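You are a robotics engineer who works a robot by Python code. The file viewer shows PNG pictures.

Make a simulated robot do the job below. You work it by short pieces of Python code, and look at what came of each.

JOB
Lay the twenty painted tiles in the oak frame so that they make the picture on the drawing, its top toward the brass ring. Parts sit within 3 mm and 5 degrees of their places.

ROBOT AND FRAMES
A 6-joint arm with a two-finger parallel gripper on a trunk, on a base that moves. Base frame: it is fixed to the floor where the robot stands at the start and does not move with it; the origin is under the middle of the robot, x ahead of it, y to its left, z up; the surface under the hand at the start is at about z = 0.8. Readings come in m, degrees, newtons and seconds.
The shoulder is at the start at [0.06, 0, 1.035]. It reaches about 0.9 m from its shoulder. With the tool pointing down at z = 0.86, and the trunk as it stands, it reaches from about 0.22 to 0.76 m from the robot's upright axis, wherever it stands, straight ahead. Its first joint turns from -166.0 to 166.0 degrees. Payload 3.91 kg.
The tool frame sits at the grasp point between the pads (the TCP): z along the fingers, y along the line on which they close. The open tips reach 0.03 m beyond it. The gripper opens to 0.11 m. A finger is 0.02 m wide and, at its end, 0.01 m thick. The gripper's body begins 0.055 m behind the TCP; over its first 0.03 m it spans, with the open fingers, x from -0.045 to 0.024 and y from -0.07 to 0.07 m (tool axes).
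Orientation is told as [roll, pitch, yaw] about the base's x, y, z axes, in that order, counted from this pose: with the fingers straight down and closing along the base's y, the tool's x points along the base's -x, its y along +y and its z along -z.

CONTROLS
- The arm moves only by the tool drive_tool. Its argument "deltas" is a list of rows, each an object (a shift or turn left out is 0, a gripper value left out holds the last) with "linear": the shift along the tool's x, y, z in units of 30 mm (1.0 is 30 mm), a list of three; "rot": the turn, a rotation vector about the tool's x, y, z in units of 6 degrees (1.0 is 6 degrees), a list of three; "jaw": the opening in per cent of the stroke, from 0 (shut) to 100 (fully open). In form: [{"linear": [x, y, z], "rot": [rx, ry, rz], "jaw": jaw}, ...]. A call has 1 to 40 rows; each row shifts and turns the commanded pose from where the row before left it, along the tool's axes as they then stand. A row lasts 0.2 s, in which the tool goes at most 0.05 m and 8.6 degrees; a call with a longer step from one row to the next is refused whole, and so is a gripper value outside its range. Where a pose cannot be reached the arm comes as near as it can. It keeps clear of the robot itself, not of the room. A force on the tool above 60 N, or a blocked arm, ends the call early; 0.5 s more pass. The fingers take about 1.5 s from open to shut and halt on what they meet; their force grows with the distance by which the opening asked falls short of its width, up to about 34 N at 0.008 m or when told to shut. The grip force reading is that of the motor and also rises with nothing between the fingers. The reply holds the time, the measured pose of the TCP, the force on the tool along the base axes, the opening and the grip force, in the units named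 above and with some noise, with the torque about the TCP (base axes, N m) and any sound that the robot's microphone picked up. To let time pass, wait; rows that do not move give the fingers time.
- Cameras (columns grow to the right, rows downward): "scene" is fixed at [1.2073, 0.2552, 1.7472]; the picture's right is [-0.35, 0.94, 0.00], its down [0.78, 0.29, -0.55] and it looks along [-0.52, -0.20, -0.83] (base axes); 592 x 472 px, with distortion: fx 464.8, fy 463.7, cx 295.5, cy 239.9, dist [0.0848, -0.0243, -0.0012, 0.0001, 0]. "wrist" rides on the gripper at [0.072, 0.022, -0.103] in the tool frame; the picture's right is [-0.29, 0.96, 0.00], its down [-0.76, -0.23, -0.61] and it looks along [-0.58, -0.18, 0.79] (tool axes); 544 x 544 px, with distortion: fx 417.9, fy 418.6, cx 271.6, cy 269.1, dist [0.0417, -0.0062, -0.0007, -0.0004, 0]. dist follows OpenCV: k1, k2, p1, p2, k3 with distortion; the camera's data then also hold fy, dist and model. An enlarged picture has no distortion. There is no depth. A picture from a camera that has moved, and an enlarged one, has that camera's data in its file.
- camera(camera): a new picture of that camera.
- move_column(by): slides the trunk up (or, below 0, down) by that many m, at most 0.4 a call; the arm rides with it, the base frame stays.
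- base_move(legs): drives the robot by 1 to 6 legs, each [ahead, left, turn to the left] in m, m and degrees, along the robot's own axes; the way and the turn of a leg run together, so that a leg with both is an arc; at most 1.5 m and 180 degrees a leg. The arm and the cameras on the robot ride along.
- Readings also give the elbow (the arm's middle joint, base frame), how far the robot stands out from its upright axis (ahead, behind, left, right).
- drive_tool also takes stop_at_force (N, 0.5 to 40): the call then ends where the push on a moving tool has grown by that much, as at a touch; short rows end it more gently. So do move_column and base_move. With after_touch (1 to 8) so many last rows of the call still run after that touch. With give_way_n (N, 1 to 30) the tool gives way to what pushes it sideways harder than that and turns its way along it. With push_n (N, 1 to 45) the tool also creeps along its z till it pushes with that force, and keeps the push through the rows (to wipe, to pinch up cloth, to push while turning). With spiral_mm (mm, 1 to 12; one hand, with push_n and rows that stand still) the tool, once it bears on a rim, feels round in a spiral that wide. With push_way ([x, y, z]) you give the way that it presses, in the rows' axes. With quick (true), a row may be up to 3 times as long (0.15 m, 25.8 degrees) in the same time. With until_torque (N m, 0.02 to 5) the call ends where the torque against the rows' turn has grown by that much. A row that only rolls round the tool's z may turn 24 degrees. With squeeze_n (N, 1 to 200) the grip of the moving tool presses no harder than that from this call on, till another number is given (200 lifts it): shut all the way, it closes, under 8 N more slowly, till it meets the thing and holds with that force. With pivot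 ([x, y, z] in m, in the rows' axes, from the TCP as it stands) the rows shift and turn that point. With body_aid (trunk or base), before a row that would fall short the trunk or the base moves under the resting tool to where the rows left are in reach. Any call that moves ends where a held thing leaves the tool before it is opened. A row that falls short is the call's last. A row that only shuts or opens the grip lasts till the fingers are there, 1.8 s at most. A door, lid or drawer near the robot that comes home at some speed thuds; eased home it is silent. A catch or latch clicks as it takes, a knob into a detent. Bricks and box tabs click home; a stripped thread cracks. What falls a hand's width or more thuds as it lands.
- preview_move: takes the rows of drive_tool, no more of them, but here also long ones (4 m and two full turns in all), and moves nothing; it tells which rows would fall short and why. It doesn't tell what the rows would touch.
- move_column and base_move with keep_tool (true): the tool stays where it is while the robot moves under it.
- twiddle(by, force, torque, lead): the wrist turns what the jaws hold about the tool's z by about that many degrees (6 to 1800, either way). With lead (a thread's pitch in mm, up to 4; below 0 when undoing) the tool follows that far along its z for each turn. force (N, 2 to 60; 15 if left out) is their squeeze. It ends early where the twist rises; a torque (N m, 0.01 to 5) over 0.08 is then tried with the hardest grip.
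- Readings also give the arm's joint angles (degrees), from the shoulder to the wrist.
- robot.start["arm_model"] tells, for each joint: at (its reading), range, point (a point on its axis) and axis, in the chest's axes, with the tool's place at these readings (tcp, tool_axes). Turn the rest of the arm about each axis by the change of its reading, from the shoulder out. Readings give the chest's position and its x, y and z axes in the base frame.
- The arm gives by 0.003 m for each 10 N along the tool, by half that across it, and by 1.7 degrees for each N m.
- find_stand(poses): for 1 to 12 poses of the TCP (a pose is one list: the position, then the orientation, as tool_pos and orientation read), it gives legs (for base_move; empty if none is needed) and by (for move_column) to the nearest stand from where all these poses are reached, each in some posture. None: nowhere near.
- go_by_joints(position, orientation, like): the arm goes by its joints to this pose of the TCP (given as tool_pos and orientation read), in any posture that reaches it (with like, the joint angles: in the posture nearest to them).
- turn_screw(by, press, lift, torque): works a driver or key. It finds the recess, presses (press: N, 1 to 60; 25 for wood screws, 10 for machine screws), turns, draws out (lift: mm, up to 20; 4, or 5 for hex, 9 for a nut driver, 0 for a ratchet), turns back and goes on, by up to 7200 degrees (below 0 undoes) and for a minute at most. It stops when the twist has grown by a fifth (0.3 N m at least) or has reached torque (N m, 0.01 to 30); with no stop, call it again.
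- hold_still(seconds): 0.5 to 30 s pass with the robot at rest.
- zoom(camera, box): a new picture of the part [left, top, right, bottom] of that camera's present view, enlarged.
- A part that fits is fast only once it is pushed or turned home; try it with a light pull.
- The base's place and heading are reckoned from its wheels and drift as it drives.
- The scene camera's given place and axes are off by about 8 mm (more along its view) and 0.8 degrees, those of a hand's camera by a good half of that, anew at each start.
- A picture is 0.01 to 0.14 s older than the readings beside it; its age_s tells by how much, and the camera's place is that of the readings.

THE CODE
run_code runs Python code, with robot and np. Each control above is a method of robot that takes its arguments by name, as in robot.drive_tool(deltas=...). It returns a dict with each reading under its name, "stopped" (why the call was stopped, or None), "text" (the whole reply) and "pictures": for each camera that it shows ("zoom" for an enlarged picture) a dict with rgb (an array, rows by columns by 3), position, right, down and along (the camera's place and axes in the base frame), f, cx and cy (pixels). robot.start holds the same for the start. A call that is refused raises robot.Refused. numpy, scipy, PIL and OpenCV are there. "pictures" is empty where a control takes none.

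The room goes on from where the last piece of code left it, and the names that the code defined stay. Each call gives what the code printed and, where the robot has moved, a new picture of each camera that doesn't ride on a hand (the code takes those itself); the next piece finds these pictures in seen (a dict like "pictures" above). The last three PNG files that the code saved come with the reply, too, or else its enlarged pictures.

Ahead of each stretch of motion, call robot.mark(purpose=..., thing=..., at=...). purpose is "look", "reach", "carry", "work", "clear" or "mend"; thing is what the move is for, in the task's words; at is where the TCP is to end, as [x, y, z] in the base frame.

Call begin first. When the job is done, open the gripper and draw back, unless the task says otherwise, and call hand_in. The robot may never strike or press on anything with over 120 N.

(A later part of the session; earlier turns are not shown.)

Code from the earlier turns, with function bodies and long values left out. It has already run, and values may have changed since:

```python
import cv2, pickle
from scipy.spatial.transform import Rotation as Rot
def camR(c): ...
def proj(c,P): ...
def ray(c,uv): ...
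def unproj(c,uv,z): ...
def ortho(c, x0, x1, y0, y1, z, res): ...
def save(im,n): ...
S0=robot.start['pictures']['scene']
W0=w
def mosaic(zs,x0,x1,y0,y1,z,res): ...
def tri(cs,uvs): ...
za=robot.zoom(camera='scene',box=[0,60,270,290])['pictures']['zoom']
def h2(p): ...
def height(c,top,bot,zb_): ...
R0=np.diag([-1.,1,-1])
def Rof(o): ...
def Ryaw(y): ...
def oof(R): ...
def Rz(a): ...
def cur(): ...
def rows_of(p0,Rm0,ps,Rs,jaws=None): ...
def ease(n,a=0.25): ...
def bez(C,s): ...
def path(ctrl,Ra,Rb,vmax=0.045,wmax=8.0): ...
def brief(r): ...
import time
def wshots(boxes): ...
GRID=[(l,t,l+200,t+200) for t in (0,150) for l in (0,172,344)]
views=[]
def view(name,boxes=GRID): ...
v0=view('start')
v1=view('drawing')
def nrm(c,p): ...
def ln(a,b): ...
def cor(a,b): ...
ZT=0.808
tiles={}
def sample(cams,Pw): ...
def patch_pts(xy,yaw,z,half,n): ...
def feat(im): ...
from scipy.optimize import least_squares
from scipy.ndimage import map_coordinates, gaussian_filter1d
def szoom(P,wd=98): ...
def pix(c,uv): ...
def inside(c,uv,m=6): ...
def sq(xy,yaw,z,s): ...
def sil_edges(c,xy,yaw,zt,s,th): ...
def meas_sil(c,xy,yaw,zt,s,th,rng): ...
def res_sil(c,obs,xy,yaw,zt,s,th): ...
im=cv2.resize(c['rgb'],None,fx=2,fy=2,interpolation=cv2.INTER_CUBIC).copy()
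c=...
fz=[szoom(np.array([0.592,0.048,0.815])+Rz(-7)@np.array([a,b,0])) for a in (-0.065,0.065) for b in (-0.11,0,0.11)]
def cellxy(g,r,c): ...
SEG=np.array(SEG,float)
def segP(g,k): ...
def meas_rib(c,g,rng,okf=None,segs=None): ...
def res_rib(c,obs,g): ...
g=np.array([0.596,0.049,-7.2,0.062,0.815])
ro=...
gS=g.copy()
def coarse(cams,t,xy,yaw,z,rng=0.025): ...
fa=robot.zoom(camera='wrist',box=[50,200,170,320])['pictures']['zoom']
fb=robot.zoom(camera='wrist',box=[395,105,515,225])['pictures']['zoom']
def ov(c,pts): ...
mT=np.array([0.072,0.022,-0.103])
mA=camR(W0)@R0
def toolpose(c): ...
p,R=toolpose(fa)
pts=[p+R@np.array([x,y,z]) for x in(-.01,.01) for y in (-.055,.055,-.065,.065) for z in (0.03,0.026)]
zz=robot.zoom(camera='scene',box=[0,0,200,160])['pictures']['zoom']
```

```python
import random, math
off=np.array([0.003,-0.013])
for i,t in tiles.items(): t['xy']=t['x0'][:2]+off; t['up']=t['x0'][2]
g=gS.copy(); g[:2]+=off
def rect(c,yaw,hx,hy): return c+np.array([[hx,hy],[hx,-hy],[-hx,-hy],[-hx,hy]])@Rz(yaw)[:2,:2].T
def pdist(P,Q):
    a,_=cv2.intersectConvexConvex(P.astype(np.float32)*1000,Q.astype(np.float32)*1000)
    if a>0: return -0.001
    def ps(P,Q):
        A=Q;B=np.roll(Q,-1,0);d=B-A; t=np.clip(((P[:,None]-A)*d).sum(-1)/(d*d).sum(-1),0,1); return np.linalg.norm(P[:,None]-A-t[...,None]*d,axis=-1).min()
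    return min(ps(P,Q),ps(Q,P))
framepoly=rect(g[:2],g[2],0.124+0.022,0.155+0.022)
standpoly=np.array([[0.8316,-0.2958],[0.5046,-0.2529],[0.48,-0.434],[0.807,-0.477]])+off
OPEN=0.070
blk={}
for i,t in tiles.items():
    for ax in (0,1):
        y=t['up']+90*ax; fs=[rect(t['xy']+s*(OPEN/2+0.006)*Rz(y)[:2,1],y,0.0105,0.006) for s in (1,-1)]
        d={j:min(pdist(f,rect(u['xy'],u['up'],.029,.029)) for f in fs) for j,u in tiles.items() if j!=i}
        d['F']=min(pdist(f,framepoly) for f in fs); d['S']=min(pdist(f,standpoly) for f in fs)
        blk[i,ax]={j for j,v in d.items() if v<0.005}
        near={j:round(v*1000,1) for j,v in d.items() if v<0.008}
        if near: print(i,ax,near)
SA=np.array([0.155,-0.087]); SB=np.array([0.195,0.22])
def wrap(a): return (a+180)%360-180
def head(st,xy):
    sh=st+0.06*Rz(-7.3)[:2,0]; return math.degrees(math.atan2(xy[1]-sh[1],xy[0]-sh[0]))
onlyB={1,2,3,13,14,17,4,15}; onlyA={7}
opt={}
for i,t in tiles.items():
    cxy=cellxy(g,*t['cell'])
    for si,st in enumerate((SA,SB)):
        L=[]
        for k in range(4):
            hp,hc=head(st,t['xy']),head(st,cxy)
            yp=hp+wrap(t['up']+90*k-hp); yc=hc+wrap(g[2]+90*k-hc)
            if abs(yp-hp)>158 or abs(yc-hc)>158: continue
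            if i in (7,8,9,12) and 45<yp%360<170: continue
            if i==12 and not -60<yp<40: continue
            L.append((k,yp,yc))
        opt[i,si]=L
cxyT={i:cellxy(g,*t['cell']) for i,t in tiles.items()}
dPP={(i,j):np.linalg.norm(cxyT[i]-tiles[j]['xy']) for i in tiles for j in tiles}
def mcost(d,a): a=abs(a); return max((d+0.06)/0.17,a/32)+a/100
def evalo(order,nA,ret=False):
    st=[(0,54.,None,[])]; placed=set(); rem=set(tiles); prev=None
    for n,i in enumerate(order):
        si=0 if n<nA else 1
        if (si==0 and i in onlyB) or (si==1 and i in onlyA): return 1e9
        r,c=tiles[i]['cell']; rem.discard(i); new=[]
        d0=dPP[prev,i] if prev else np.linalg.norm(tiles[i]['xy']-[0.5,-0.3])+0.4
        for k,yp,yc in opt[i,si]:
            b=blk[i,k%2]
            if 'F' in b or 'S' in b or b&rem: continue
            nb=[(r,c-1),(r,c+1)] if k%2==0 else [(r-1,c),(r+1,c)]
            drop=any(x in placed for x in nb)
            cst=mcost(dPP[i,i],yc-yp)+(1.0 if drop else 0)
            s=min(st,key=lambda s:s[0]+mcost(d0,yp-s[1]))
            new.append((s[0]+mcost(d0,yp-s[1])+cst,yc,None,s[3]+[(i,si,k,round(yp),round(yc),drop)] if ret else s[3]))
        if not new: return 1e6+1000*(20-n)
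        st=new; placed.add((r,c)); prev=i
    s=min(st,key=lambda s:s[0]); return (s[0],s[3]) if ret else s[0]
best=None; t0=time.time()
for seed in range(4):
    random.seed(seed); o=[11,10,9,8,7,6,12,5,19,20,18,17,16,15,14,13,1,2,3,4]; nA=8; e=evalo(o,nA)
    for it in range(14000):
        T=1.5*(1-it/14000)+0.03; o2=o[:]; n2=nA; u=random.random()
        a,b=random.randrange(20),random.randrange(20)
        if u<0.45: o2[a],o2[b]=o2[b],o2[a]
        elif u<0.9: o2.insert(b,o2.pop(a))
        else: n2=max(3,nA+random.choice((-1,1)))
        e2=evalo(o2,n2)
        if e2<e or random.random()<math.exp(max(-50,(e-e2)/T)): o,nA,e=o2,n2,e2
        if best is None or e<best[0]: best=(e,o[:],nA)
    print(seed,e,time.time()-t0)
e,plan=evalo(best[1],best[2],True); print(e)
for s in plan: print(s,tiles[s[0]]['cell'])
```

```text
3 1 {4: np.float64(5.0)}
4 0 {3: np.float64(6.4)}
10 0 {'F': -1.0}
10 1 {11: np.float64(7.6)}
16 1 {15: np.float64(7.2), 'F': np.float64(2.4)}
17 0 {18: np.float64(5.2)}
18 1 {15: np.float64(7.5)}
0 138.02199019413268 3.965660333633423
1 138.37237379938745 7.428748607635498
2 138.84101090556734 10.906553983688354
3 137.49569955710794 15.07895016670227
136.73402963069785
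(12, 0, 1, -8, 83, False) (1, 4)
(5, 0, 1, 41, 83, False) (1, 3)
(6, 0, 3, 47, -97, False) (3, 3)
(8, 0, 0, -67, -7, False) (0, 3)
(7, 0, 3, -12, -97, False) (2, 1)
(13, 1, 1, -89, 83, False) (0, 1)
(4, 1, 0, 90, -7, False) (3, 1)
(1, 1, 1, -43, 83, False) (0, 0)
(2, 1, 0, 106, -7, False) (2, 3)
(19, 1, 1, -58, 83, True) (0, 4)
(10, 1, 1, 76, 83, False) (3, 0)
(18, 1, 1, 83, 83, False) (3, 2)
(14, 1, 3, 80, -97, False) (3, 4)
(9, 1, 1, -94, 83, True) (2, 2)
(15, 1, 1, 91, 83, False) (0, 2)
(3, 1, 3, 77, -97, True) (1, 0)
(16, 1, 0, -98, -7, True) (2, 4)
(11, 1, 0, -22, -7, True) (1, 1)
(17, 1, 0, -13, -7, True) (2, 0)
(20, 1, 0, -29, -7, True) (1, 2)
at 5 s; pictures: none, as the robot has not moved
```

```python
# ---- model state ----
ms=dict(sc=np.zeros(6),wc=np.zeros(6),zt=0.808,s=0.058,th=0.008,g=g.copy(),od={0:np.zeros(3),1:np.zeros(3),2:np.zeros(3)},tp={i:np.r_[t['xy'],t['up']] for i,t in tiles.items()})
def rv(v): return Rot.from_rotvec(np.radians(v)).as_matrix()
PIV=np.array([0.55,0,0])
def xform(v,ms,dv=None):
    "rotation that acts on the nominal rays, and the true camera place"
    if v['kind']=='scene': return rv(ms['sc'][3:]),np.array(S0['position'])+ms['sc'][:3]
    p,R=v['tp']; Q=R@rv(ms['wc'][3:])@R.T; o=p+R@(mT+ms['wc'][:3])
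    if dv is None: dv=v.get('dv',np.zeros(6))
    D=rv(dv[3:]); Q=D@Q; o=D@(o-p)+p+dv[:3]
    od=ms['od'][v['stand']]; Z=Rz(od[2])
    return Z@Q,Z@(o-PIV)+PIV+np.r_[od[:2],0]
def fix(c,v,dv=None):
    Q,o=xform(v,ms,dv); A=camR(c)@Q.T; d=dict(c); d.update(position=o,right=A[0],down=A[1],along=A[2]); return d
def nray(c,uv):
    d=ray(c,uv); return d/np.linalg.norm(d,axis=1)[:,None]
def lines(ms):
    L=np.zeros((21*8+len(SEG),2,3))
    for i,x in ms['tp'].items():
        T=sq(x[:2],x[2],ms['zt'],ms['s']); E=np.stack([T,np.roll(T,-1,0)],1)
        L[i*8:i*8+4]=E; L[i*8+4:i*8+8]=E-[0,0,ms['th']]
    L[168:]=segP(ms['g'],np.arange(len(SEG))); return L
def add_sil(v,c,cf,i,ob,x):
    if not ob: return
    E=sil_edges(cf,x[:2],x[2],ms['zt'],ms['s'],ms['th'])
    v['li']+= [i*8+k+4*int(E[k][2]) for k,_ in ob]; v['d']+=list(nray(c,[o[1] for o in ob]))
def add_rib(v,c,ob):
    if ob: v['li']+=[168+o[0] for o in ob]; v['d']+=list(nray(c,[o[1] for o in ob]))
VS=dict(kind='scene',name='scene',li=[],d=[])
for i,t in tiles.items(): add_sil(VS,t['sz'],t['sz'],i,t['ob'],t['x0'])
for c,o in zip(fz,ro): add_rib(VS,c,o)
def free_mask(v):
    "pixels of the wrist picture that the gripper leaves free"
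    m=np.full((544,544),255,np.uint8); cv2.fillPoly(m,[np.array([(0,378),(544,264),(544,544),(0,544)])],0)
    p,R=v['tp']; cf=dict(v['full']); Q=R@rv(ms['wc'][3:])@R.T; A=camR(cf)@Q.T; cf.update(position=p+R@(mT+ms['wc'][:3]),right=A[0],down=A[1],along=A[2])
    w2=v['width']/2
    boxes=[[(x,s*y,z) for x in(-.013,.013) for y in (w2-.003,w2+.013) for z in (0.033,-0.04)] for s in(1,-1)]+[[(x,s*y,z) for x in(-.013,.013) for y in (w2,w2+.021) for z in (0.012,-0.04)] for s in(1,-1)]
    if v.get('held'): boxes.append([(x,y,z) for x in(-.034,.034) for y in (-.032,.032) for z in (0.024,0.036)])
    for b in boxes: cv2.fillConvexPoly(m,cv2.convexHull(proj(cf,p+np.array(b)@R.T).astype(np.int32)),0)
    return m
def okfun(v):
    m=free_mask(v); cf=fix(v['full'],v)
    def ok(P):
        uv=proj(cf,P); k=inside(cf,uv,1); u=np.clip(uv.astype(int),0,543); return k&(m[u[...,1],u[...,0]]>0)
    return ok
def measure(v,tl,ribs=True,rng=0.003,use_coarse=False,shift=None,segs=None):
    v['li']=[];v['d']=[]; ok=okfun(v); cams=[fix(c,v) for c in v['z']]; rep={}
    for i in tl:
        x=ms['tp'][i].copy()
        if not ok(sq(x[:2],x[2],ms['zt'],0.04)).any() and not use_coarse: continue
        if use_coarse:
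            x[:2],s=coarse(cams,tiles[i],x[:2],x[2],ms['zt'],rng=0.02)
            if s<0.75: continue
        n=0
        for c,cf in zip(v['z'],cams):
            uv=proj(cf,sq(x[:2],x[2],ms['zt'],0.058))
            if not inside(c,uv,-10).any(): continue
            r=rng*c['f']/np.linalg.norm(cf['position']-np.r_[x[:2],ms['zt']])
            ob=meas_sil(cf,x[:2],x[2],ms['zt'],ms['s'],ms['th'],max(5,r))
            ob=[o for o in ob if inside(c,o[1],r+3) and ok(unproj(cf,o[1],ms['zt']))[0]]
            add_sil(v,c,cf,i,ob,x); n+=len(ob)
        if n: rep[i]=n
    if ribs:
        gg=ms['g'].copy()
        if shift is not None: gg[:2]+=shift
        n=0
        for c,cf in zip(v['z'],cams):
            ob=meas_rib(cf,gg,rng,ok,segs); add_rib(v,c,ob); n+=len(ob)
        rep['rib']=n
    return rep
def vres(v,ms,L,dv=None):
    Q,o=xform(v,ms,dv); li=np.array(v['li']); d=np.array(v['d'])@Q.T
    A=L[li,0]-o;B=L[li,1]-o; n=np.cross(A,B); n/=np.linalg.norm(n,axis=1)[:,None]
    return (d*n).sum(1)*np.linalg.norm((A+B)/2,axis=1)
FO=[]  # fingertip corners: (ray in the nominal tool frame, point in the tool frame)
p,R=toolpose(fa)
for c,uv,P in [(fa,(252,104),(.01,-.055,.03)),(fa,(369,289),(-.01,-.055,.03)),(fb,(101,135),(.01,.055,.03)),(fb,(128,390),(-.01,.055,.03))]:
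    FO.append((nray(c,uv)[0]@R,np.array(P),0.0007))
def BA(vs,sdv=(0.0003,0.05),freeod=(0,)):
    wv=[v for v in vs if v['kind']!='scene']; ids=sorted(ms['tp'])
    x0=np.r_[ms['sc'],ms['wc'],ms['zt'],ms['s'],ms['th'],ms['g'],np.concatenate([ms['od'][k] for k in freeod]),np.concatenate([ms['tp'][i] for i in ids]),np.concatenate([v.get('dv',np.zeros(6)) for v in wv])]
    n0=20+3*len(freeod)
    def un(x):
        m=dict(sc=x[:6],wc=x[6:12],zt=x[12],s=x[13],th=x[14],g=x[15:20],od=dict(ms['od']),tp={i:x[n0+3*k:n0+3+3*k] for k,i in enumerate(ids)})
        for j,k in enumerate(freeod): m['od'][k]=x[20+3*j:23+3*j]
        return m,x[n0+3*len(ids):].reshape(-1,6)
    def parts(x):
        m,dv=un(x); L=lines(m); o=[]; j=0
        for v in vs:
            if v['kind']=='scene': o.append(vres(v,m,L))
            else: o.append(vres(v,m,L,dv[j])); j+=1
        return m,dv,o
    def fun(x):
        m,dv,o=parts(x); r=np.concatenate(o)/0.00025; r=r/(1+(r/0.8)**2)**0.25
        pr=[m['sc'][:3]/0.008,m['sc'][3:]/0.8,m['wc'][:3]/0.004,m['wc'][3:]/0.45,[(m['zt']-0.808)/0.02,(m['s']-0.058)/0.0002,(m['th']-0.008)/0.0005,(m['g'][3]-0.062)/0.0002],(dv/np.repeat(sdv,3)).ravel()]
        for k in freeod: pr.append(m['od'][k]/[0.01,0.01,1])
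        Q=rv(m['wc'][3:])
        for d,P,s in FO:
            u=P-mT-m['wc'][:3]; pr.append(np.cross(Q@d,u)/s)
        return np.r_[r,np.concatenate(pr)]
    sc=np.r_[[1e-3]*3,[.1]*3,[1e-3]*3,[.1]*3,1e-3,1e-4,1e-4,1e-3,1e-3,.1,1e-4,1e-3,[1e-3,1e-3,.1]*(len(freeod)+len(ids)),([1e-3]*3+[.1]*3)*len(wv)]
    f=least_squares(lambda y:fun(x0+y*sc),np.zeros(len(x0)),max_nfev=25,diff_step=None)
    x=x0+f.x*sc; m,dv,o=parts(x); ms.update(m)
    sd=np.sqrt(np.diag(np.linalg.inv(f.jac.T@f.jac)))*sc
    for v,d in zip(wv,dv): v['dv']=d
    np.set_printoptions(suppress=True,precision=4,linewidth=160)
    print('sc',m['sc'],'\nwc',m['wc'],'+-',sd[6:12],'\nzt',round(m['zt'],4),'+-',sd[12].round(4),'s',round(m['s'],5),'th',round(m['th'],5),'g',m['g'],'+-',sd[15:20],'\nod',m['od'])
    for v,r in zip(vs,o): print(v['name'],len(r),'med mm',round(np.median(np.abs(r))*1000,3),'p90',round(np.percentile(np.abs(r),90)*1000,3),v.get('dv'))
for v,s in zip(views,(0,1)): v.update(kind='wrist',stand=s,tp=toolpose(v['full']))
print(measure(v0,[10,11,12],use_coarse=True,rng=0.002,ribs=False),measure(v1,[5,11],use_coarse=True,rng=0.003,ribs=False))
t0=time.time(); BA([VS,v0,v1]); print(time.time()-t0)
print(measure(v0,[9,10,11,12],rng=0.0025),measure(v1,[5,11],rng=0.003,ribs=False)); BA([VS,v0,v1])
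```

```text
{10: 14, 11: 19, 12: 71} {5: 15, 11: 31}
sc [ 0.0049 -0.0023 -0.0085  0.0816  0.4098  1.3594] 
wc [-0.0032  0.0035  0.0026  0.3836 -0.22   -0.2392] +- [0.0006 0.0007 0.0009 0.1442 0.0843 0.2482] 
zt 0.8069 +- 0.0016 s 0.05803 th 0.00768 g [ 0.5997  0.0347 -5.8008  0.062   0.8115] +- [0.0039 0.0028 0.2931 0.0002 0.0036] 
od {0: array([ 0.0063, -0.0043, -0.6472]), 1: array([0., 0., 0.]), 2: array([0., 0., 0.])}
scene 1377 med mm 0.038 p90 0.103 None
start 104 med mm 0.064 p90 0.176 [ 0.     -0.      0.0001  0.0085 -0.0127 -0.0024]
drawing 46 med mm 0.144 p90 1.062 [-0.      0.     -0.0001 -0.0191 -0.0071  0.0015]
7.919654846191406
{9: 12, 10: 17, 11: 17, 12: 73, 'rib': 10} {5: 16, 11: 32}
sc [ 0.0049 -0.0004 -0.008   0.083   0.4129  1.3625] 
wc [-0.0031  0.003   0.0024  0.2351 -0.1991 -0.3231] +- [0.0006 0.0006 0.0009 0.1226 0.0723 0.2413] 
zt 0.8058 +- 0.0014 s 0.05812 th 0.00772 g [ 0.6006  0.0368 -5.7959  0.0619  0.8133] +- [0.0022 0.0017 0.2948 0.0001 0.0013] 
od {0: array([ 0.0047, -0.0038, -0.6488]), 1: array([0., 0., 0.]), 2: array([0., 0., 0.])}
scene 1377 med mm 0.039 p90 0.103 None
start 129 med mm 0.058 p90 0.173 [ 0.     -0.      0.0001  0.0172 -0.02   -0.0022]
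drawing 48 med mm 0.206 p90 0.87 [-0.      0.     -0.0001 -0.0293 -0.0079  0.0002]
at 5 s; pictures: none, as the robot has not moved
```

```python
Ff=fix(v1['full'],v1); zaf=fix(za,VS)
n=np.cross(nray(Ff,h2((440,670)))[0],nray(Ff,h2((862,424)))[0])
def hit(uv):
    d=nray(zaf,h2(uv))[0]; o=zaf['position']; return o+d*((Ff['position']-o)@n)/(d@n)
BT=[hit((745,157)),hit((320,570))]; BB=unproj(zaf,h2([(300,740),(543,869),(874,473)]),0.798)
print(BT,BB)
print({i:ms['tp'][i].round(4) for i in (12,11,7,8)})
def now():
    "noise-free tool pose, from the wrist camera's data"
    c=robot.camera(camera='wrist')['pictures']['wrist']; return toolpose(c)
def jawpc(w): return w/0.11*100
p,R=toolpose(v1['full'])
tgt=np.array([0.395,-0.295,0.90]); Rt=Ryaw(ms['tp'][12][2]+90)
ps,Rs=path([p,[0.36,-0.37,1.17],tgt+[-0.02,0,0.08],tgt],R,Rt)
jw=list(np.linspace(100,jawpc(0.072),len(ps)+1)[1:])
rows=rows_of(p,R,ps,Rs,jw); print(len(rows),robot.preview_move(deltas=rows)['text'])
for q,Q in zip(ps,Rs):
    wq=q-Q[:,2]*0.205; print(q.round(3),wq.round(3),round(np.linalg.norm(wq-BT[0]),3),round(np.linalg.norm(q-BT[0]),3))
```

```text
[array([ 0.5166, -0.3075,  1.0376]), array([ 0.8455, -0.3404,  1.0414])] [[ 0.8273 -0.4804  0.798 ]
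 [ 0.8478 -0.3009  0.798 ]
 [ 0.5164 -0.2679  0.798 ]]
{12: array([  0.433 ,  -0.3114, -97.02  ]), 11: array([  0.4738,  -0.1992, -20.2043]), 7: array([ 0.8955, -0.2228, 79.0079]), 8: array([  0.7743,  -0.2161, -65.2477])}
13 every row is in reach
[ 0.51  -0.505  1.201] [ 0.466 -0.54   1.398] 0.432 0.256
[ 0.495 -0.492  1.197] [ 0.453 -0.524  1.394] 0.422 0.244
[ 0.472 -0.468  1.187] [ 0.431 -0.496  1.386] 0.405 0.224
[ 0.445 -0.439  1.169] [ 0.408 -0.462  1.37 ] 0.382 0.199
[ 0.422 -0.409  1.145] [ 0.388 -0.427  1.346] 0.355 0.176
[ 0.404 -0.382  1.115] [ 0.375 -0.396  1.318] 0.326 0.155
[ 0.392 -0.357  1.08 ] [ 0.367 -0.367  1.284] 0.294 0.141
[ 0.385 -0.335  1.042] [ 0.365 -0.342  1.246] 0.26 0.135
[ 0.383 -0.318  1.002] [ 0.369 -0.322  1.206] 0.225 0.139
[ 0.385 -0.304  0.96 ] [ 0.377 -0.306  1.165] 0.189 0.153
[ 0.389 -0.297  0.927] [ 0.386 -0.298  1.132] 0.162 0.169
[ 0.393 -0.295  0.907] [ 0.392 -0.295  1.112] 0.145 0.18
[ 0.395 -0.295  0.9  ] [ 0.395 -0.295  1.105] 0.14 0.184
at 5 s; pictures: scene
```

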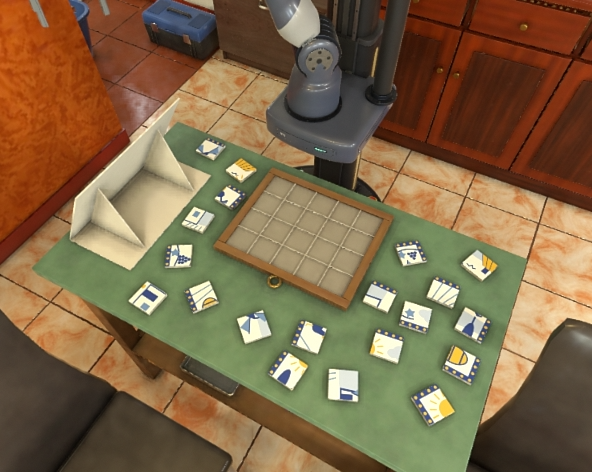

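```python
robot.mark(purpose='reach',thing='painted tile with the windmill sails, right edge',at=[0.433,-0.311,0.832])
last=robot.drive_tool(deltas=rows); print(last['text'])
STAND=1
def wview(name,boxes=GRID,held=False):
    v=view(name,boxes); v.update(kind='wrist',stand=STAND,tp=toolpose(v['full']),held=held); return v
v2=wview('hov12'); print(v2['tp'][0],oof(v2['tp'][1]),tgt,oof(Rt))
save(cv2.resize(v2['full']['rgb'],None,fx=2,fy=2,interpolation=cv2.INTER_CUBIC),'a.png')
zz=robot.zoom(camera='scene',box=[100,0,300,170])['pictures']['zoom']; save(cv2.resize(zz['rgb'],None,fx=2,fy=2,interpolation=cv2.INTER_CUBIC),'b.png')
```

```text
t: 8.5
tool_pos: [0.3946, -0.2961, 0.8991]
orientation: [-0.1, -0.1, -7.0]
contact_force: [0.2, -0.4, 0.1]
moment: [0.0, -0.04, -0.01]
width: 0.0722
gripper_force: 0.0
joint angles: [40.8, 18.9, 0.0, 123.3, 0.2, 37.8, -41.2]
elbow: [0.2721, -0.1595, 1.3873]
joints allow a turn about the tool's z of: [210.0, -130.0]
trunk travel left (down, up): [-0.475, 0.115]
robot x, y, heading: [0.155, -0.0857, -7.4]
stands out: [0.326, 0.296, 0.296, 0.296]
chest position: [0.1531, -0.0848, 1.0335]
chest axes: [[0.9921, -0.1253, -0.0002], [0.1253, 0.9921, 0.0], [0.0002, 0.0, 1.0]]
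[ 0.3939 -0.2955  0.8992] [-0.0955 -0.0473 -6.9302] [ 0.395 -0.295  0.9  ] [ 0.    0.   -7.02]
at 9 s; pictures: scene, a.png, b.png
```

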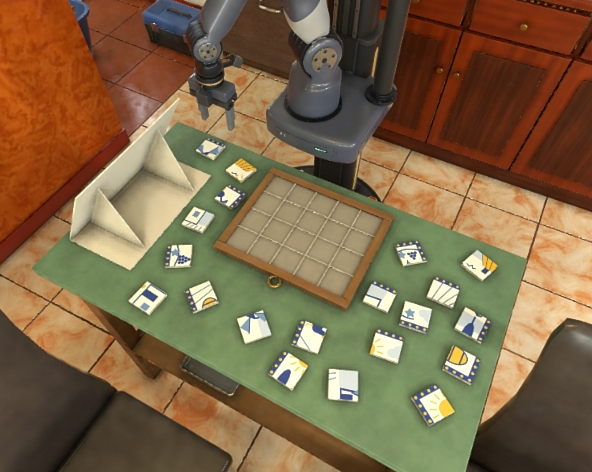

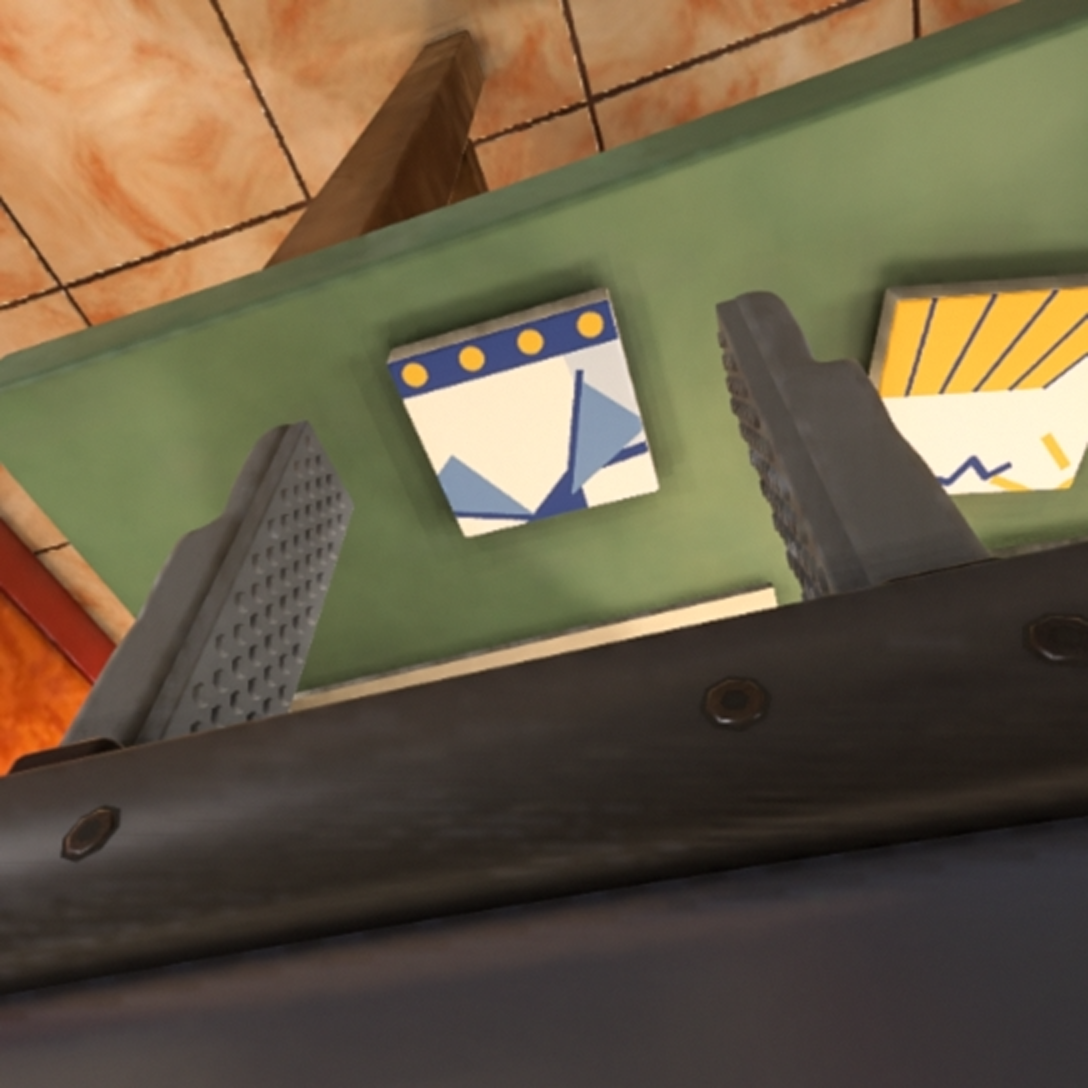

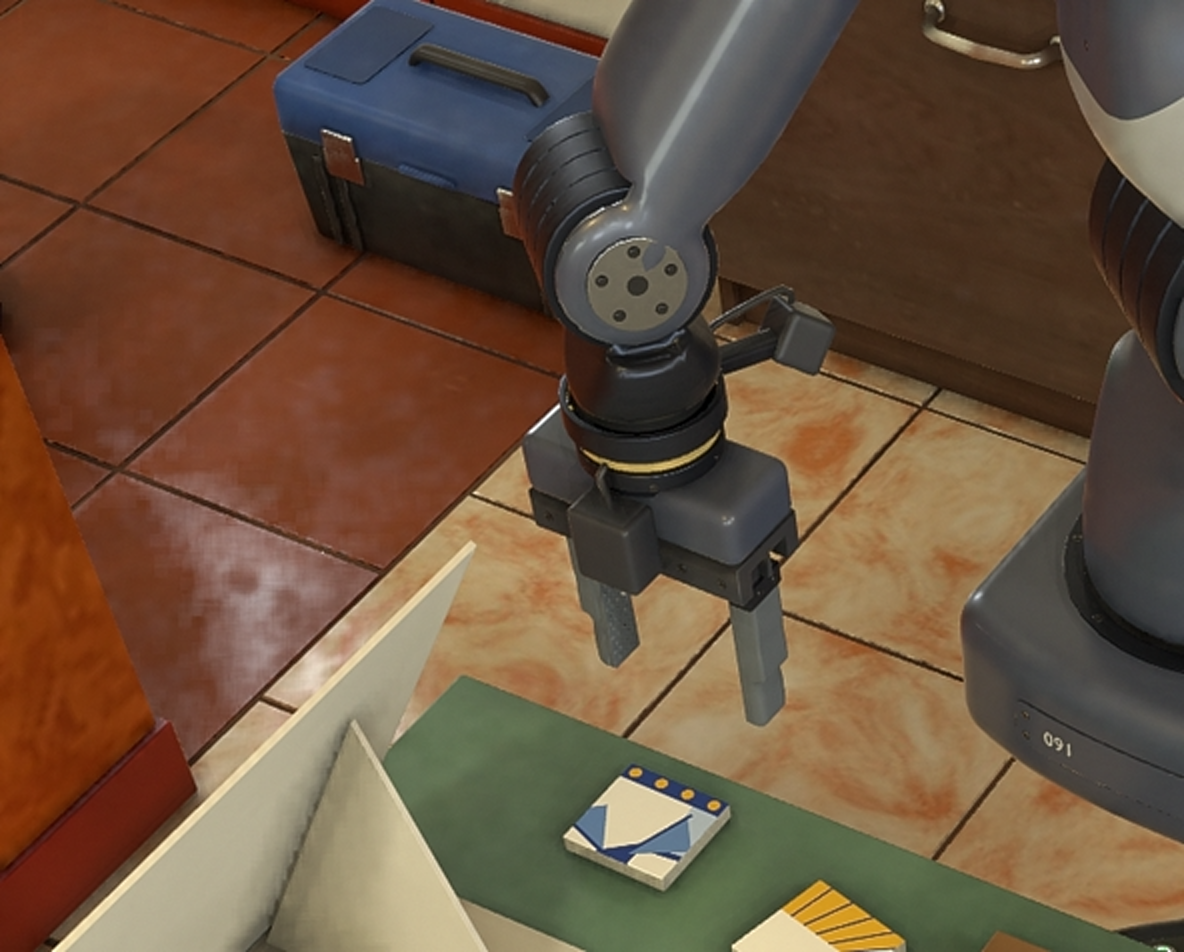

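```python
zf2=fix(zz,VS); p,R=v2['tp']; Wc=p-R[:,2]*0.205; axv=Rz(-7.4-40.8)[:,1]
for L in (0,0.03,0.04,0.05,0.06): print(L,(proj(zf2,Wc+L*axv)*2).round(),(proj(zf2,Wc+L*axv+[0,0,-0.035])*2).round())
def meas_sil(c,xy,yaw,zt,s,th,rng):
    obs=[]; cen=proj(c,np.r_[xy,zt]); fl=c['rgb'].astype(np.float32)
    for k,(A_,B_,vis) in enumerate(sil_edges(c,xy,yaw,zt,s,th)):
        a,b=proj(c,A_),proj(c,B_); t=(b-a)/np.linalg.norm(b-a); n=np.array([t[1],-t[0]])
        if n@(a-cen)<0:n=-n
        o=np.arange(-rng,rng+0.01,0.25)
        for f in np.linspace(0.12,0.88,10):
            q=a+(b-a)*f
            if not inside(c,q,rng+2): continue
            uv=(q+o[:,None,None]*n+np.arange(-2,3)[None,:,None]*t).astype(np.float32)
            pr=cv2.remap(fl,uv[...,0],uv[...,1],cv2.INTER_LINEAR).mean(1)
            gr=(pr[:,1]-np.maximum(pr[:,0],pr[:,2]))/(pr[:,1]+5); g0=np.median(gr[-8:]); po=pr[-8:].mean(0)
            if g0<-0.06 or po[2]>0.85*po[1]: continue
            idx=np.where(gr<g0-0.07)[0]
            if len(idx)==0: continue
            j=idx[-1]; gm=np.linalg.norm(gaussian_filter1d(pr,2,axis=0,order=1),axis=1)
            lo,hi=max(1,j-7),min(len(o)-1,j+8); j=lo+gm[lo:hi].argmax()
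            obs.append((k,q+o[j]*n))
    return obs
def show(v,name='a.png',sc=2):
    cf=fix(v['full'],v); im=cv2.resize(v['full']['rgb'][:390],None,fx=sc,fy=sc,interpolation=cv2.INTER_CUBIC).copy()
    for q in proj(v['full'],v['full']['position']+np.array(v['d'])): cv2.circle(im,(int(q[0]*sc+sc/2),int(q[1]*sc+sc/2)),1,(255,0,0),-1)
    save(im,name)
print(measure(v2,[11,12],use_coarse=True,rng=0.002,ribs=False))
print(measure(v0,[9,10,11,12],rng=0.002),measure(v1,[5,11],rng=0.002,ribs=False))
show(v0,'a.png')
fa2=robot.zoom(camera='wrist',box=[110,180,210,280])['pictures']['zoom']; fb2=robot.zoom(camera='wrist',box=[330,125,430,225])['pictures']['zoom']
BA([VS,v0,v1,v2])
def ovf(c,v,wd):
    cf=dict(c); p,R=v['tp']; Q=R@rv(ms['wc'][3:])@R.T; A=camR(cf)@Q.T; cf.update(position=p+R@(mT+ms['wc'][:3]),right=A[0],down=A[1],along=A[2])
    return ov(cf,[p+R@np.array([x,y,z]) for x in(-.01,0,.01) for y in (-wd/2,wd/2) for z in (0.03,0.026,0.01)])
save(np.hstack([ovf(fa2,v2,0.072),ovf(fb2,v2,0.072)]),'b.png')
```

```text
0 [619. 228.] [632. 305.]
0.03 [637. 271.] [650. 348.]
0.04 [643. 285.] [656. 363.]
0.05 [650. 300.] [662. 377.]
0.06 [656. 315.] [668. 392.]
{12: 53}
{9: 23, 10: 38, 11: 59, 12: 62, 'rib': 32} {5: 47, 11: 40}
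sc [ 0.0008  0.0028 -0.009   0.0768  0.4058  1.5736] 
wc [-0.0035  0.0027  0.0017  0.0223  0.0199 -0.2743] +- [0.0005 0.0005 0.0008 0.0653 0.0512 0.1455] 
zt 0.8047 +- 0.0009 s 0.05812 th 0.00773 g [ 0.5979  0.0379 -5.5882  0.0619  0.813 ] +- [0.0009 0.0007 0.1487 0.0001 0.0009] 
od {0: array([ 0.0019, -0.0035, -0.3257]), 1: array([0., 0., 0.]), 2: array([0., 0., 0.])}
scene 1377 med mm 0.038 p90 0.102 None
start 214 med mm 0.042 p90 0.106 [ 0.     -0.      0.0001 -0.0042 -0.0452 -0.0012]
drawing 87 med mm 0.074 p90 0.808 [-0.     -0.     -0.0001 -0.0444  0.0257  0.0104]
hov12 53 med mm 0.027 p90 0.055 [ 0.      0.      0.      0.0048 -0.0036 -0.0112]
at 9 s; pictures: a.png, b.png
```

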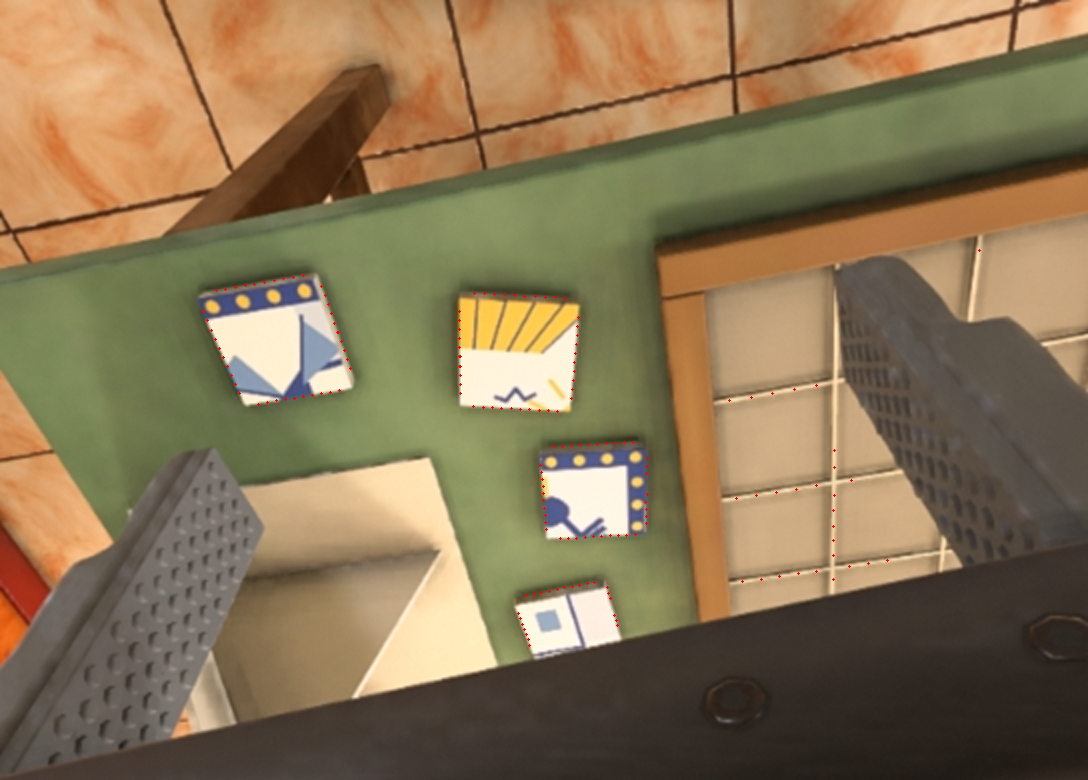

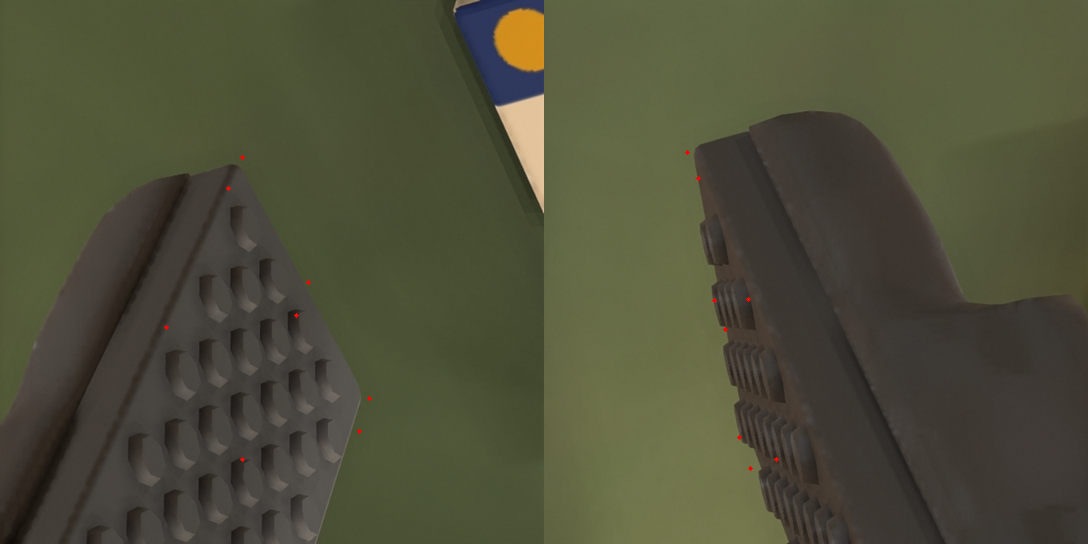

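```python
FO=[(d,P*[0.98,1,1]+[0,np.sign(P[1])*0.0006,0],s) for d,P,s in FO]
p,R=v2['tp']
for c,uv,P in [(fa2,(238,162),(.0098,-.0367,.03)),(fa2,(363,397),(-.0098,-.0367,.03)),(fb2,(149,145),(.0098,.0367,.03))]:
    FO.append((nray(c,uv)[0]@R,np.array(P),0.0006))
BA([VS,v0,v1,v2])
DEPTH=0.004
x=ms['tp'][12]; tgt=np.r_[x[:2],ms['zt']-DEPTH+0.03]; Rt=Ryaw(x[2]+90)
p,R=v2['tp']
ps,Rs=path([p,tgt+[0,0,0.045],tgt+[0,0,0.03],tgt],R,Rt,vmax=0.025)
rows=rows_of(p,R,ps,Rs); print(len(rows))
robot.mark(purpose='reach',thing='painted tile with the windmill sails, right edge',at=[float(a) for a in tgt])
last=robot.drive_tool(deltas=rows); print(last['text'])
v3=wview('at12'); print(v3['tp'][0],oof(v3['tp'][1]),tgt,oof(Rt))
print(measure(v3,[12,11],rng=0.0015,ribs=False)); show(v3)
BA([VS,v0,v1,v2,v3]); print(ms['tp'][12])
```

```text
sc [ 0.0017  0.0015 -0.0078  0.0773  0.4061  1.4628] 
wc [-0.0031  0.003   0.0007  0.0168  0.0154 -0.1591] +- [0.0004 0.0004 0.0007 0.0633 0.0511 0.1322] 
zt 0.8056 +- 0.0008 s 0.05813 th 0.00774 g [ 0.5982  0.0378 -5.6989  0.0619  0.814 ] +- [0.0008 0.0007 0.1366 0.0001 0.0008] 
od {0: array([ 0.0022, -0.0034, -0.3198]), 1: array([0., 0., 0.]), 2: array([0., 0., 0.])}
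scene 1377 med mm 0.038 p90 0.102 None
start 214 med mm 0.041 p90 0.105 [ 0.     -0.      0.0001 -0.006  -0.0434 -0.0012]
drawing 87 med mm 0.075 p90 0.809 [-0.     -0.     -0.0001 -0.0396  0.0265  0.0106]
hov12 53 med mm 0.024 p90 0.053 [ 0.      0.      0.      0.0036 -0.0028 -0.0112]
5
t: 10.0
tool_pos: [0.4322, -0.3118, 0.8317]
orientation: [0.2, 0.1, -6.9]
contact_force: [-0.2, 1.0, 0.6]
moment: [0.0, 0.0, 0.01]
width: 0.0722
gripper_force: 0.1
joint angles: [37.7, 34.9, 0.0, 118.1, 0.0, 27.1, -37.9]
elbow: [0.3412, -0.2242, 1.3525]
joints allow a turn about the tool's z of: [210.0, -130.0]
trunk travel left (down, up): [-0.475, 0.115]
robot x, y, heading: [0.155, -0.0857, -7.4]
stands out: [0.365, 0.296, 0.296, 0.296]
chest position: [0.1532, -0.085, 1.0335]
chest axes: [[0.9921, -0.1253, -0.0004], [0.1253, 0.9921, 0.0001], [0.0004, -0.0001, 1.0]]
[ 0.4313 -0.3107  0.8323] [ 0.0197  0.045  -7.0209] [ 0.4307 -0.3111  0.8316] [ 0.      0.     -6.7978]
{12: 37}
sc [ 0.0013  0.0009 -0.0087  0.0797  0.4096  1.4374] 
wc [-0.0033  0.0028  0.001  -0.0218  0.0078 -0.1417] +- [0.0004 0.0004 0.0007 0.0605 0.0501 0.1312] 
zt 0.8059 +- 0.0007 s 0.05806 th 0.00775 g [ 0.5983  0.0377 -5.7231  0.0618  0.8142] +- [0.0008 0.0006 0.1357 0.0001 0.0007] 
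od {0: array([ 0.0023, -0.0032, -0.3173]), 1: array([0., 0., 0.]), 2: array([0., 0., 0.])}
scene 1377 med mm 0.039 p90 0.101 None
start 214 med mm 0.042 p90 0.102 [ 0.     -0.      0.0002 -0.0202 -0.0473 -0.0012]
drawing 87 med mm 0.08 p90 0.806 [ 0.      0.0001 -0.0001 -0.035   0.0329  0.0028]
hov12 53 med mm 0.036 p90 0.065 [ 0.0002  0.0004  0.0002  0.0201 -0.0169 -0.0047]
at12 37 med mm 0.068 p90 0.154 [-0.0002 -0.0005 -0.0003 -0.0076  0.0153  0.0023]
[  0.4308  -0.3107 -96.8238]
at 10 s; pictures: scene, a.png
```

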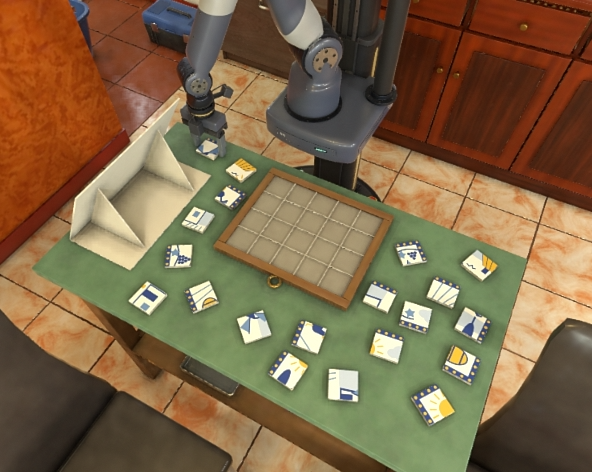

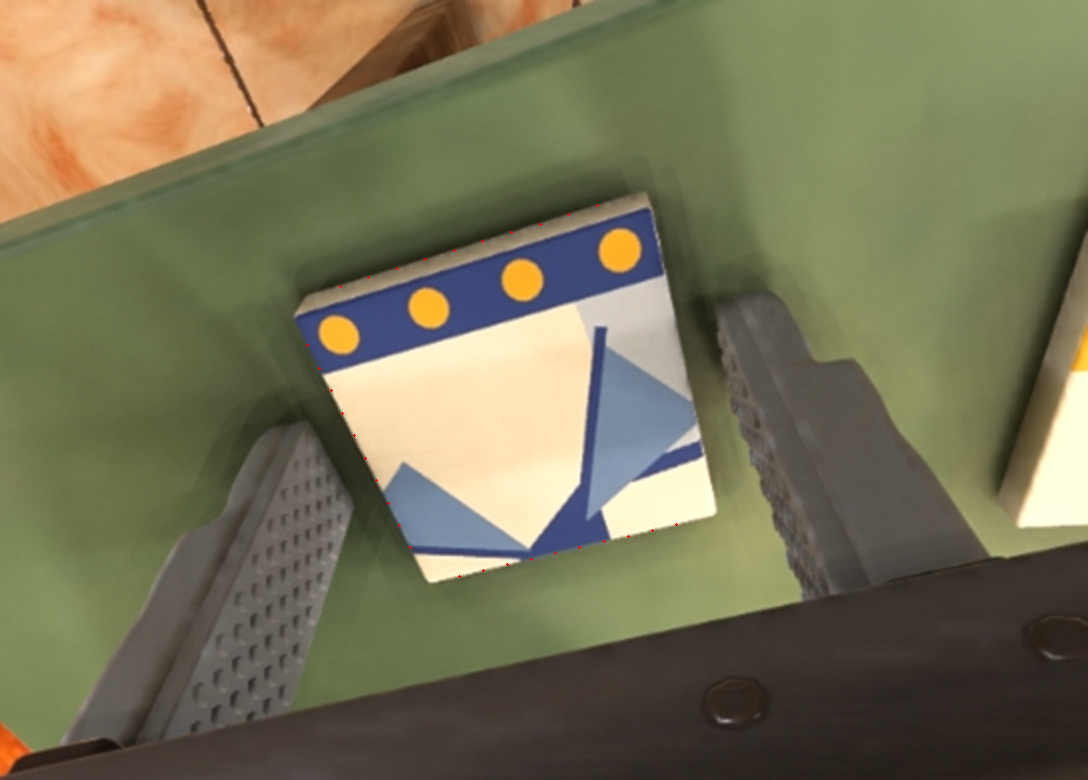

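```python
# templates anew, with the calibrated scene camera
for i,t in tiles.items():
    x=ms['tp'][i]; t['tpl']=sample([fix(t['sz'],VS)],patch_pts(x[:2],x[2],ms['zt'],0.029,232)).astype(np.float32)
def gfeat(im):
    gI=im[...,0]*0.35+im[...,1]*0.25+im[...,2]*0.4
    return gI.astype(np.float32)
TPTS=np.array([[a,b] for a in(-.02,0,.02) for b in (-.02,0,.02)])
def tile_match(cams,i,c0,Rt,ok=None,it=2,mode=cv2.MOTION_HOMOGRAPHY):
    "c0: centre of the face, Rt: columns up, left, normal. Gives rays (calibrated) for template points."
    n=232; a=(np.arange(n)+0.5)/n*0.058-0.029
    Pw=c0-a[:,None,None]*Rt[:,0]-a[None,:,None]*Rt[:,1]
    best=None
    for c in cams:
        uv=proj(c,Pw[::8,::8]); fr=inside(c,uv,2).mean()
        if best is None or fr>best[0]+1e-3: best=(fr,c)
    c=best[1]; uv=proj(c,Pw).astype(np.float32); m=inside(c,uv,3)
    if ok is not None: m&=ok(Pw)
    m[:8]=m[-8:]=False; m[:,:8]=False; m[:,-8:]=False
    if m.mean()<0.35: return None
    im=gfeat(cv2.remap(c['rgb'],uv[...,0],uv[...,1],cv2.INTER_CUBIC).astype(np.float32)); tp=gfeat(tiles[i]['tpl'])
    def hp(x): 
        mm=m.astype(np.float32); return x/(cv2.GaussianBlur(x*mm,(0,0),40)/np.maximum(cv2.GaussianBlur(mm,(0,0),40),1e-3)+1)
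    im,tp=hp(im),hp(tp); W=np.eye(2,3,dtype=np.float32); m8=m.astype(np.uint8); cr=(3,60,1e-5)
    try:
        for sg in (6,2.5):
            cc,W=cv2.findTransformECC(cv2.GaussianBlur(tp,(0,0),sg),cv2.GaussianBlur(im,(0,0),sg),W,cv2.MOTION_EUCLIDEAN,cr,m8,1)
        if mode==cv2.MOTION_HOMOGRAPHY: W=np.vstack([W,[0,0,1]]).astype(np.float32)
        cc,W=cv2.findTransformECC(cv2.GaussianBlur(tp,(0,0),1.2),cv2.GaussianBlur(im,(0,0),1.2),W,mode,cr,m8,1)
    except cv2.error: return None
    if W.shape[0]==2: W=np.vstack([W,[0,0,1]])
    # points where the picture has detail, weighted across the detail
    tb=cv2.GaussianBlur(tp,(0,0),1.2); gy,gx=np.gradient(tb); gm=np.hypot(gx,gy)*cv2.erode(m8,np.ones((5,5),np.uint8))
    P=[];Nn=[]
    for r in range(8,224,18):
        for q in range(8,224,18):
            b=gm[r:r+18,q:q+18]; j=np.unravel_index(b.argmax(),b.shape)
            if b[j]>0.25*gm.max(): P.append((q+j[1],r+j[0])); Nn.append((gx[r+j[0],q+j[1]]/b[j],gy[r+j[0],q+j[1]]/b[j]))
    P=np.array(P,float); Nn=np.array(Nn); Q=np.c_[P,np.ones(len(P))]@W.T; Q=Q[:,:2]/Q[:,2:]
    tm=lambda P:np.stack([0.029-(P[:,1]+0.5)*0.00025,0.029-(P[:,0]+0.5)*0.00025,0*P[:,0]],1)
    Xw=c0+tm(Q)@Rt.T; d=Xw-c['position']; d/=np.linalg.norm(d,axis=1)[:,None]
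    return dict(i=i,cc=cc,P=tm(P),N=np.stack([-Nn[:,1],-Nn[:,0],0*Nn[:,0]],1),d=d,o=np.array(c['position']),fr=m.mean())
def tres(mt,c0,Rt,d=None,o=None):
    d=mt['d'] if d is None else d; o=mt['o'] if o is None else o
    dl=d@Rt; ol=(o-c0)@Rt; X=ol-dl*(ol[2]/dl[:,2])[:,None]; return ((X-mt['P'])*mt['N']).sum(1)
def tfit(mt,c0,Rt,sig):
    sig=np.array(sig,float)
    f=least_squares(lambda y:np.r_[tres(mt,c0+y[:3]*1e-3,rv(y[3:])@Rt)/0.0001,y/sig],np.zeros(6))
    return c0+f.x[:3]*1e-3,rv(f.x[3:])@Rt,np.sqrt(np.mean(f.fun[:-6]**2))*0.1
def toolcam(c,v):
    "the calibrated camera in the tool frame"
    p,R=v['tp']; A=camR(c)@R@rv(ms['wc'][3:]).T; d=dict(c); d.update(position=mT+ms['wc'][:3],right=A[0],down=A[1],along=A[2]); return d
HB=[(135,85,375,325)]
def inhand(v,i,k,cams=None):
    cams=[toolcam(c,v) for c in (cams or v['h'])]; Rt=R0.T@Rz(-90*k); c0=np.array([0,0,0.03-DEPTH])
    mt=tile_match(cams,i,c0,Rt); c1,R1,_=tfit(mt,c0,Rt,[9,9,3,2,2,5]); mt=tile_match(cams,i,c1,R1); c1,R1,e=tfit(mt,c1,R1,[9,9,3,2,2,5])
    print(' in hand mm',(c1*1000).round(2),'rot',np.degrees(Rot.from_matrix(R1@Rt.T).as_rotvec()).round(2),'cc',round(mt['cc'],3),'rms',round(e,3))
    return c1,R1
v3['h']=wshots(HB); inhand(v3,12,1)
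robot.mark(purpose='reach',thing='painted tile with the windmill sails, right edge',at=[float(a) for a in tgt])
last=robot.drive_tool(deltas=[{'jaw':0}],squeeze_n=14); print(last['text'])
v4=wview('grip12',boxes=[],held=True); v4['h']=wshots(HB); print(v4['tp'][0],oof(v4['tp'][1])); ih=inhand(v4,12,1)
save(cv2.resize(v4['h'][0]['rgb'],None,fx=2,fy=2,interpolation=cv2.INTER_CUBIC),'a.png')
```

```text
in hand mm [ 0.11  1.08 24.98] rot [ 0.06  0.07 -0.21] cc 0.99 rms 0.025
t: 11.1
tool_pos: [0.4323, -0.3115, 0.8312]
orientation: [0.2, 0.2, -7.0]
contact_force: [-0.6, 1.0, -1.0]
mean force: [0.08, 0.12, 0.03]
moment: [-0.02, -0.01, 0.01]
width: 0.0574
gripper_force: 12.2
joint angles: [37.6, 35.0, 0.0, 118.1, -0.1, 27.1, -37.7]
elbow: [0.3428, -0.2269, 1.3499]
joints allow a turn about the tool's z of: [210.0, -130.0]
trunk travel left (down, up): [-0.475, 0.115]
robot x, y, heading: [0.155, -0.0857, -7.4]
stands out: [0.365, 0.296, 0.296, 0.296]
chest position: [0.1532, -0.085, 1.0336]
chest axes: [[0.9921, -0.1253, -0.0004], [0.1253, 0.9921, 0.0001], [0.0004, -0.0001, 1.0]]
[ 0.4314 -0.3105  0.8318] [ 0.0157  0.1188 -7.0575]
 in hand mm [-0.46  0.   25.17] rot [-0.08 -0.51 -0.26] cc 0.975 rms 0.021
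at 11 s; pictures: scene, a.png
```

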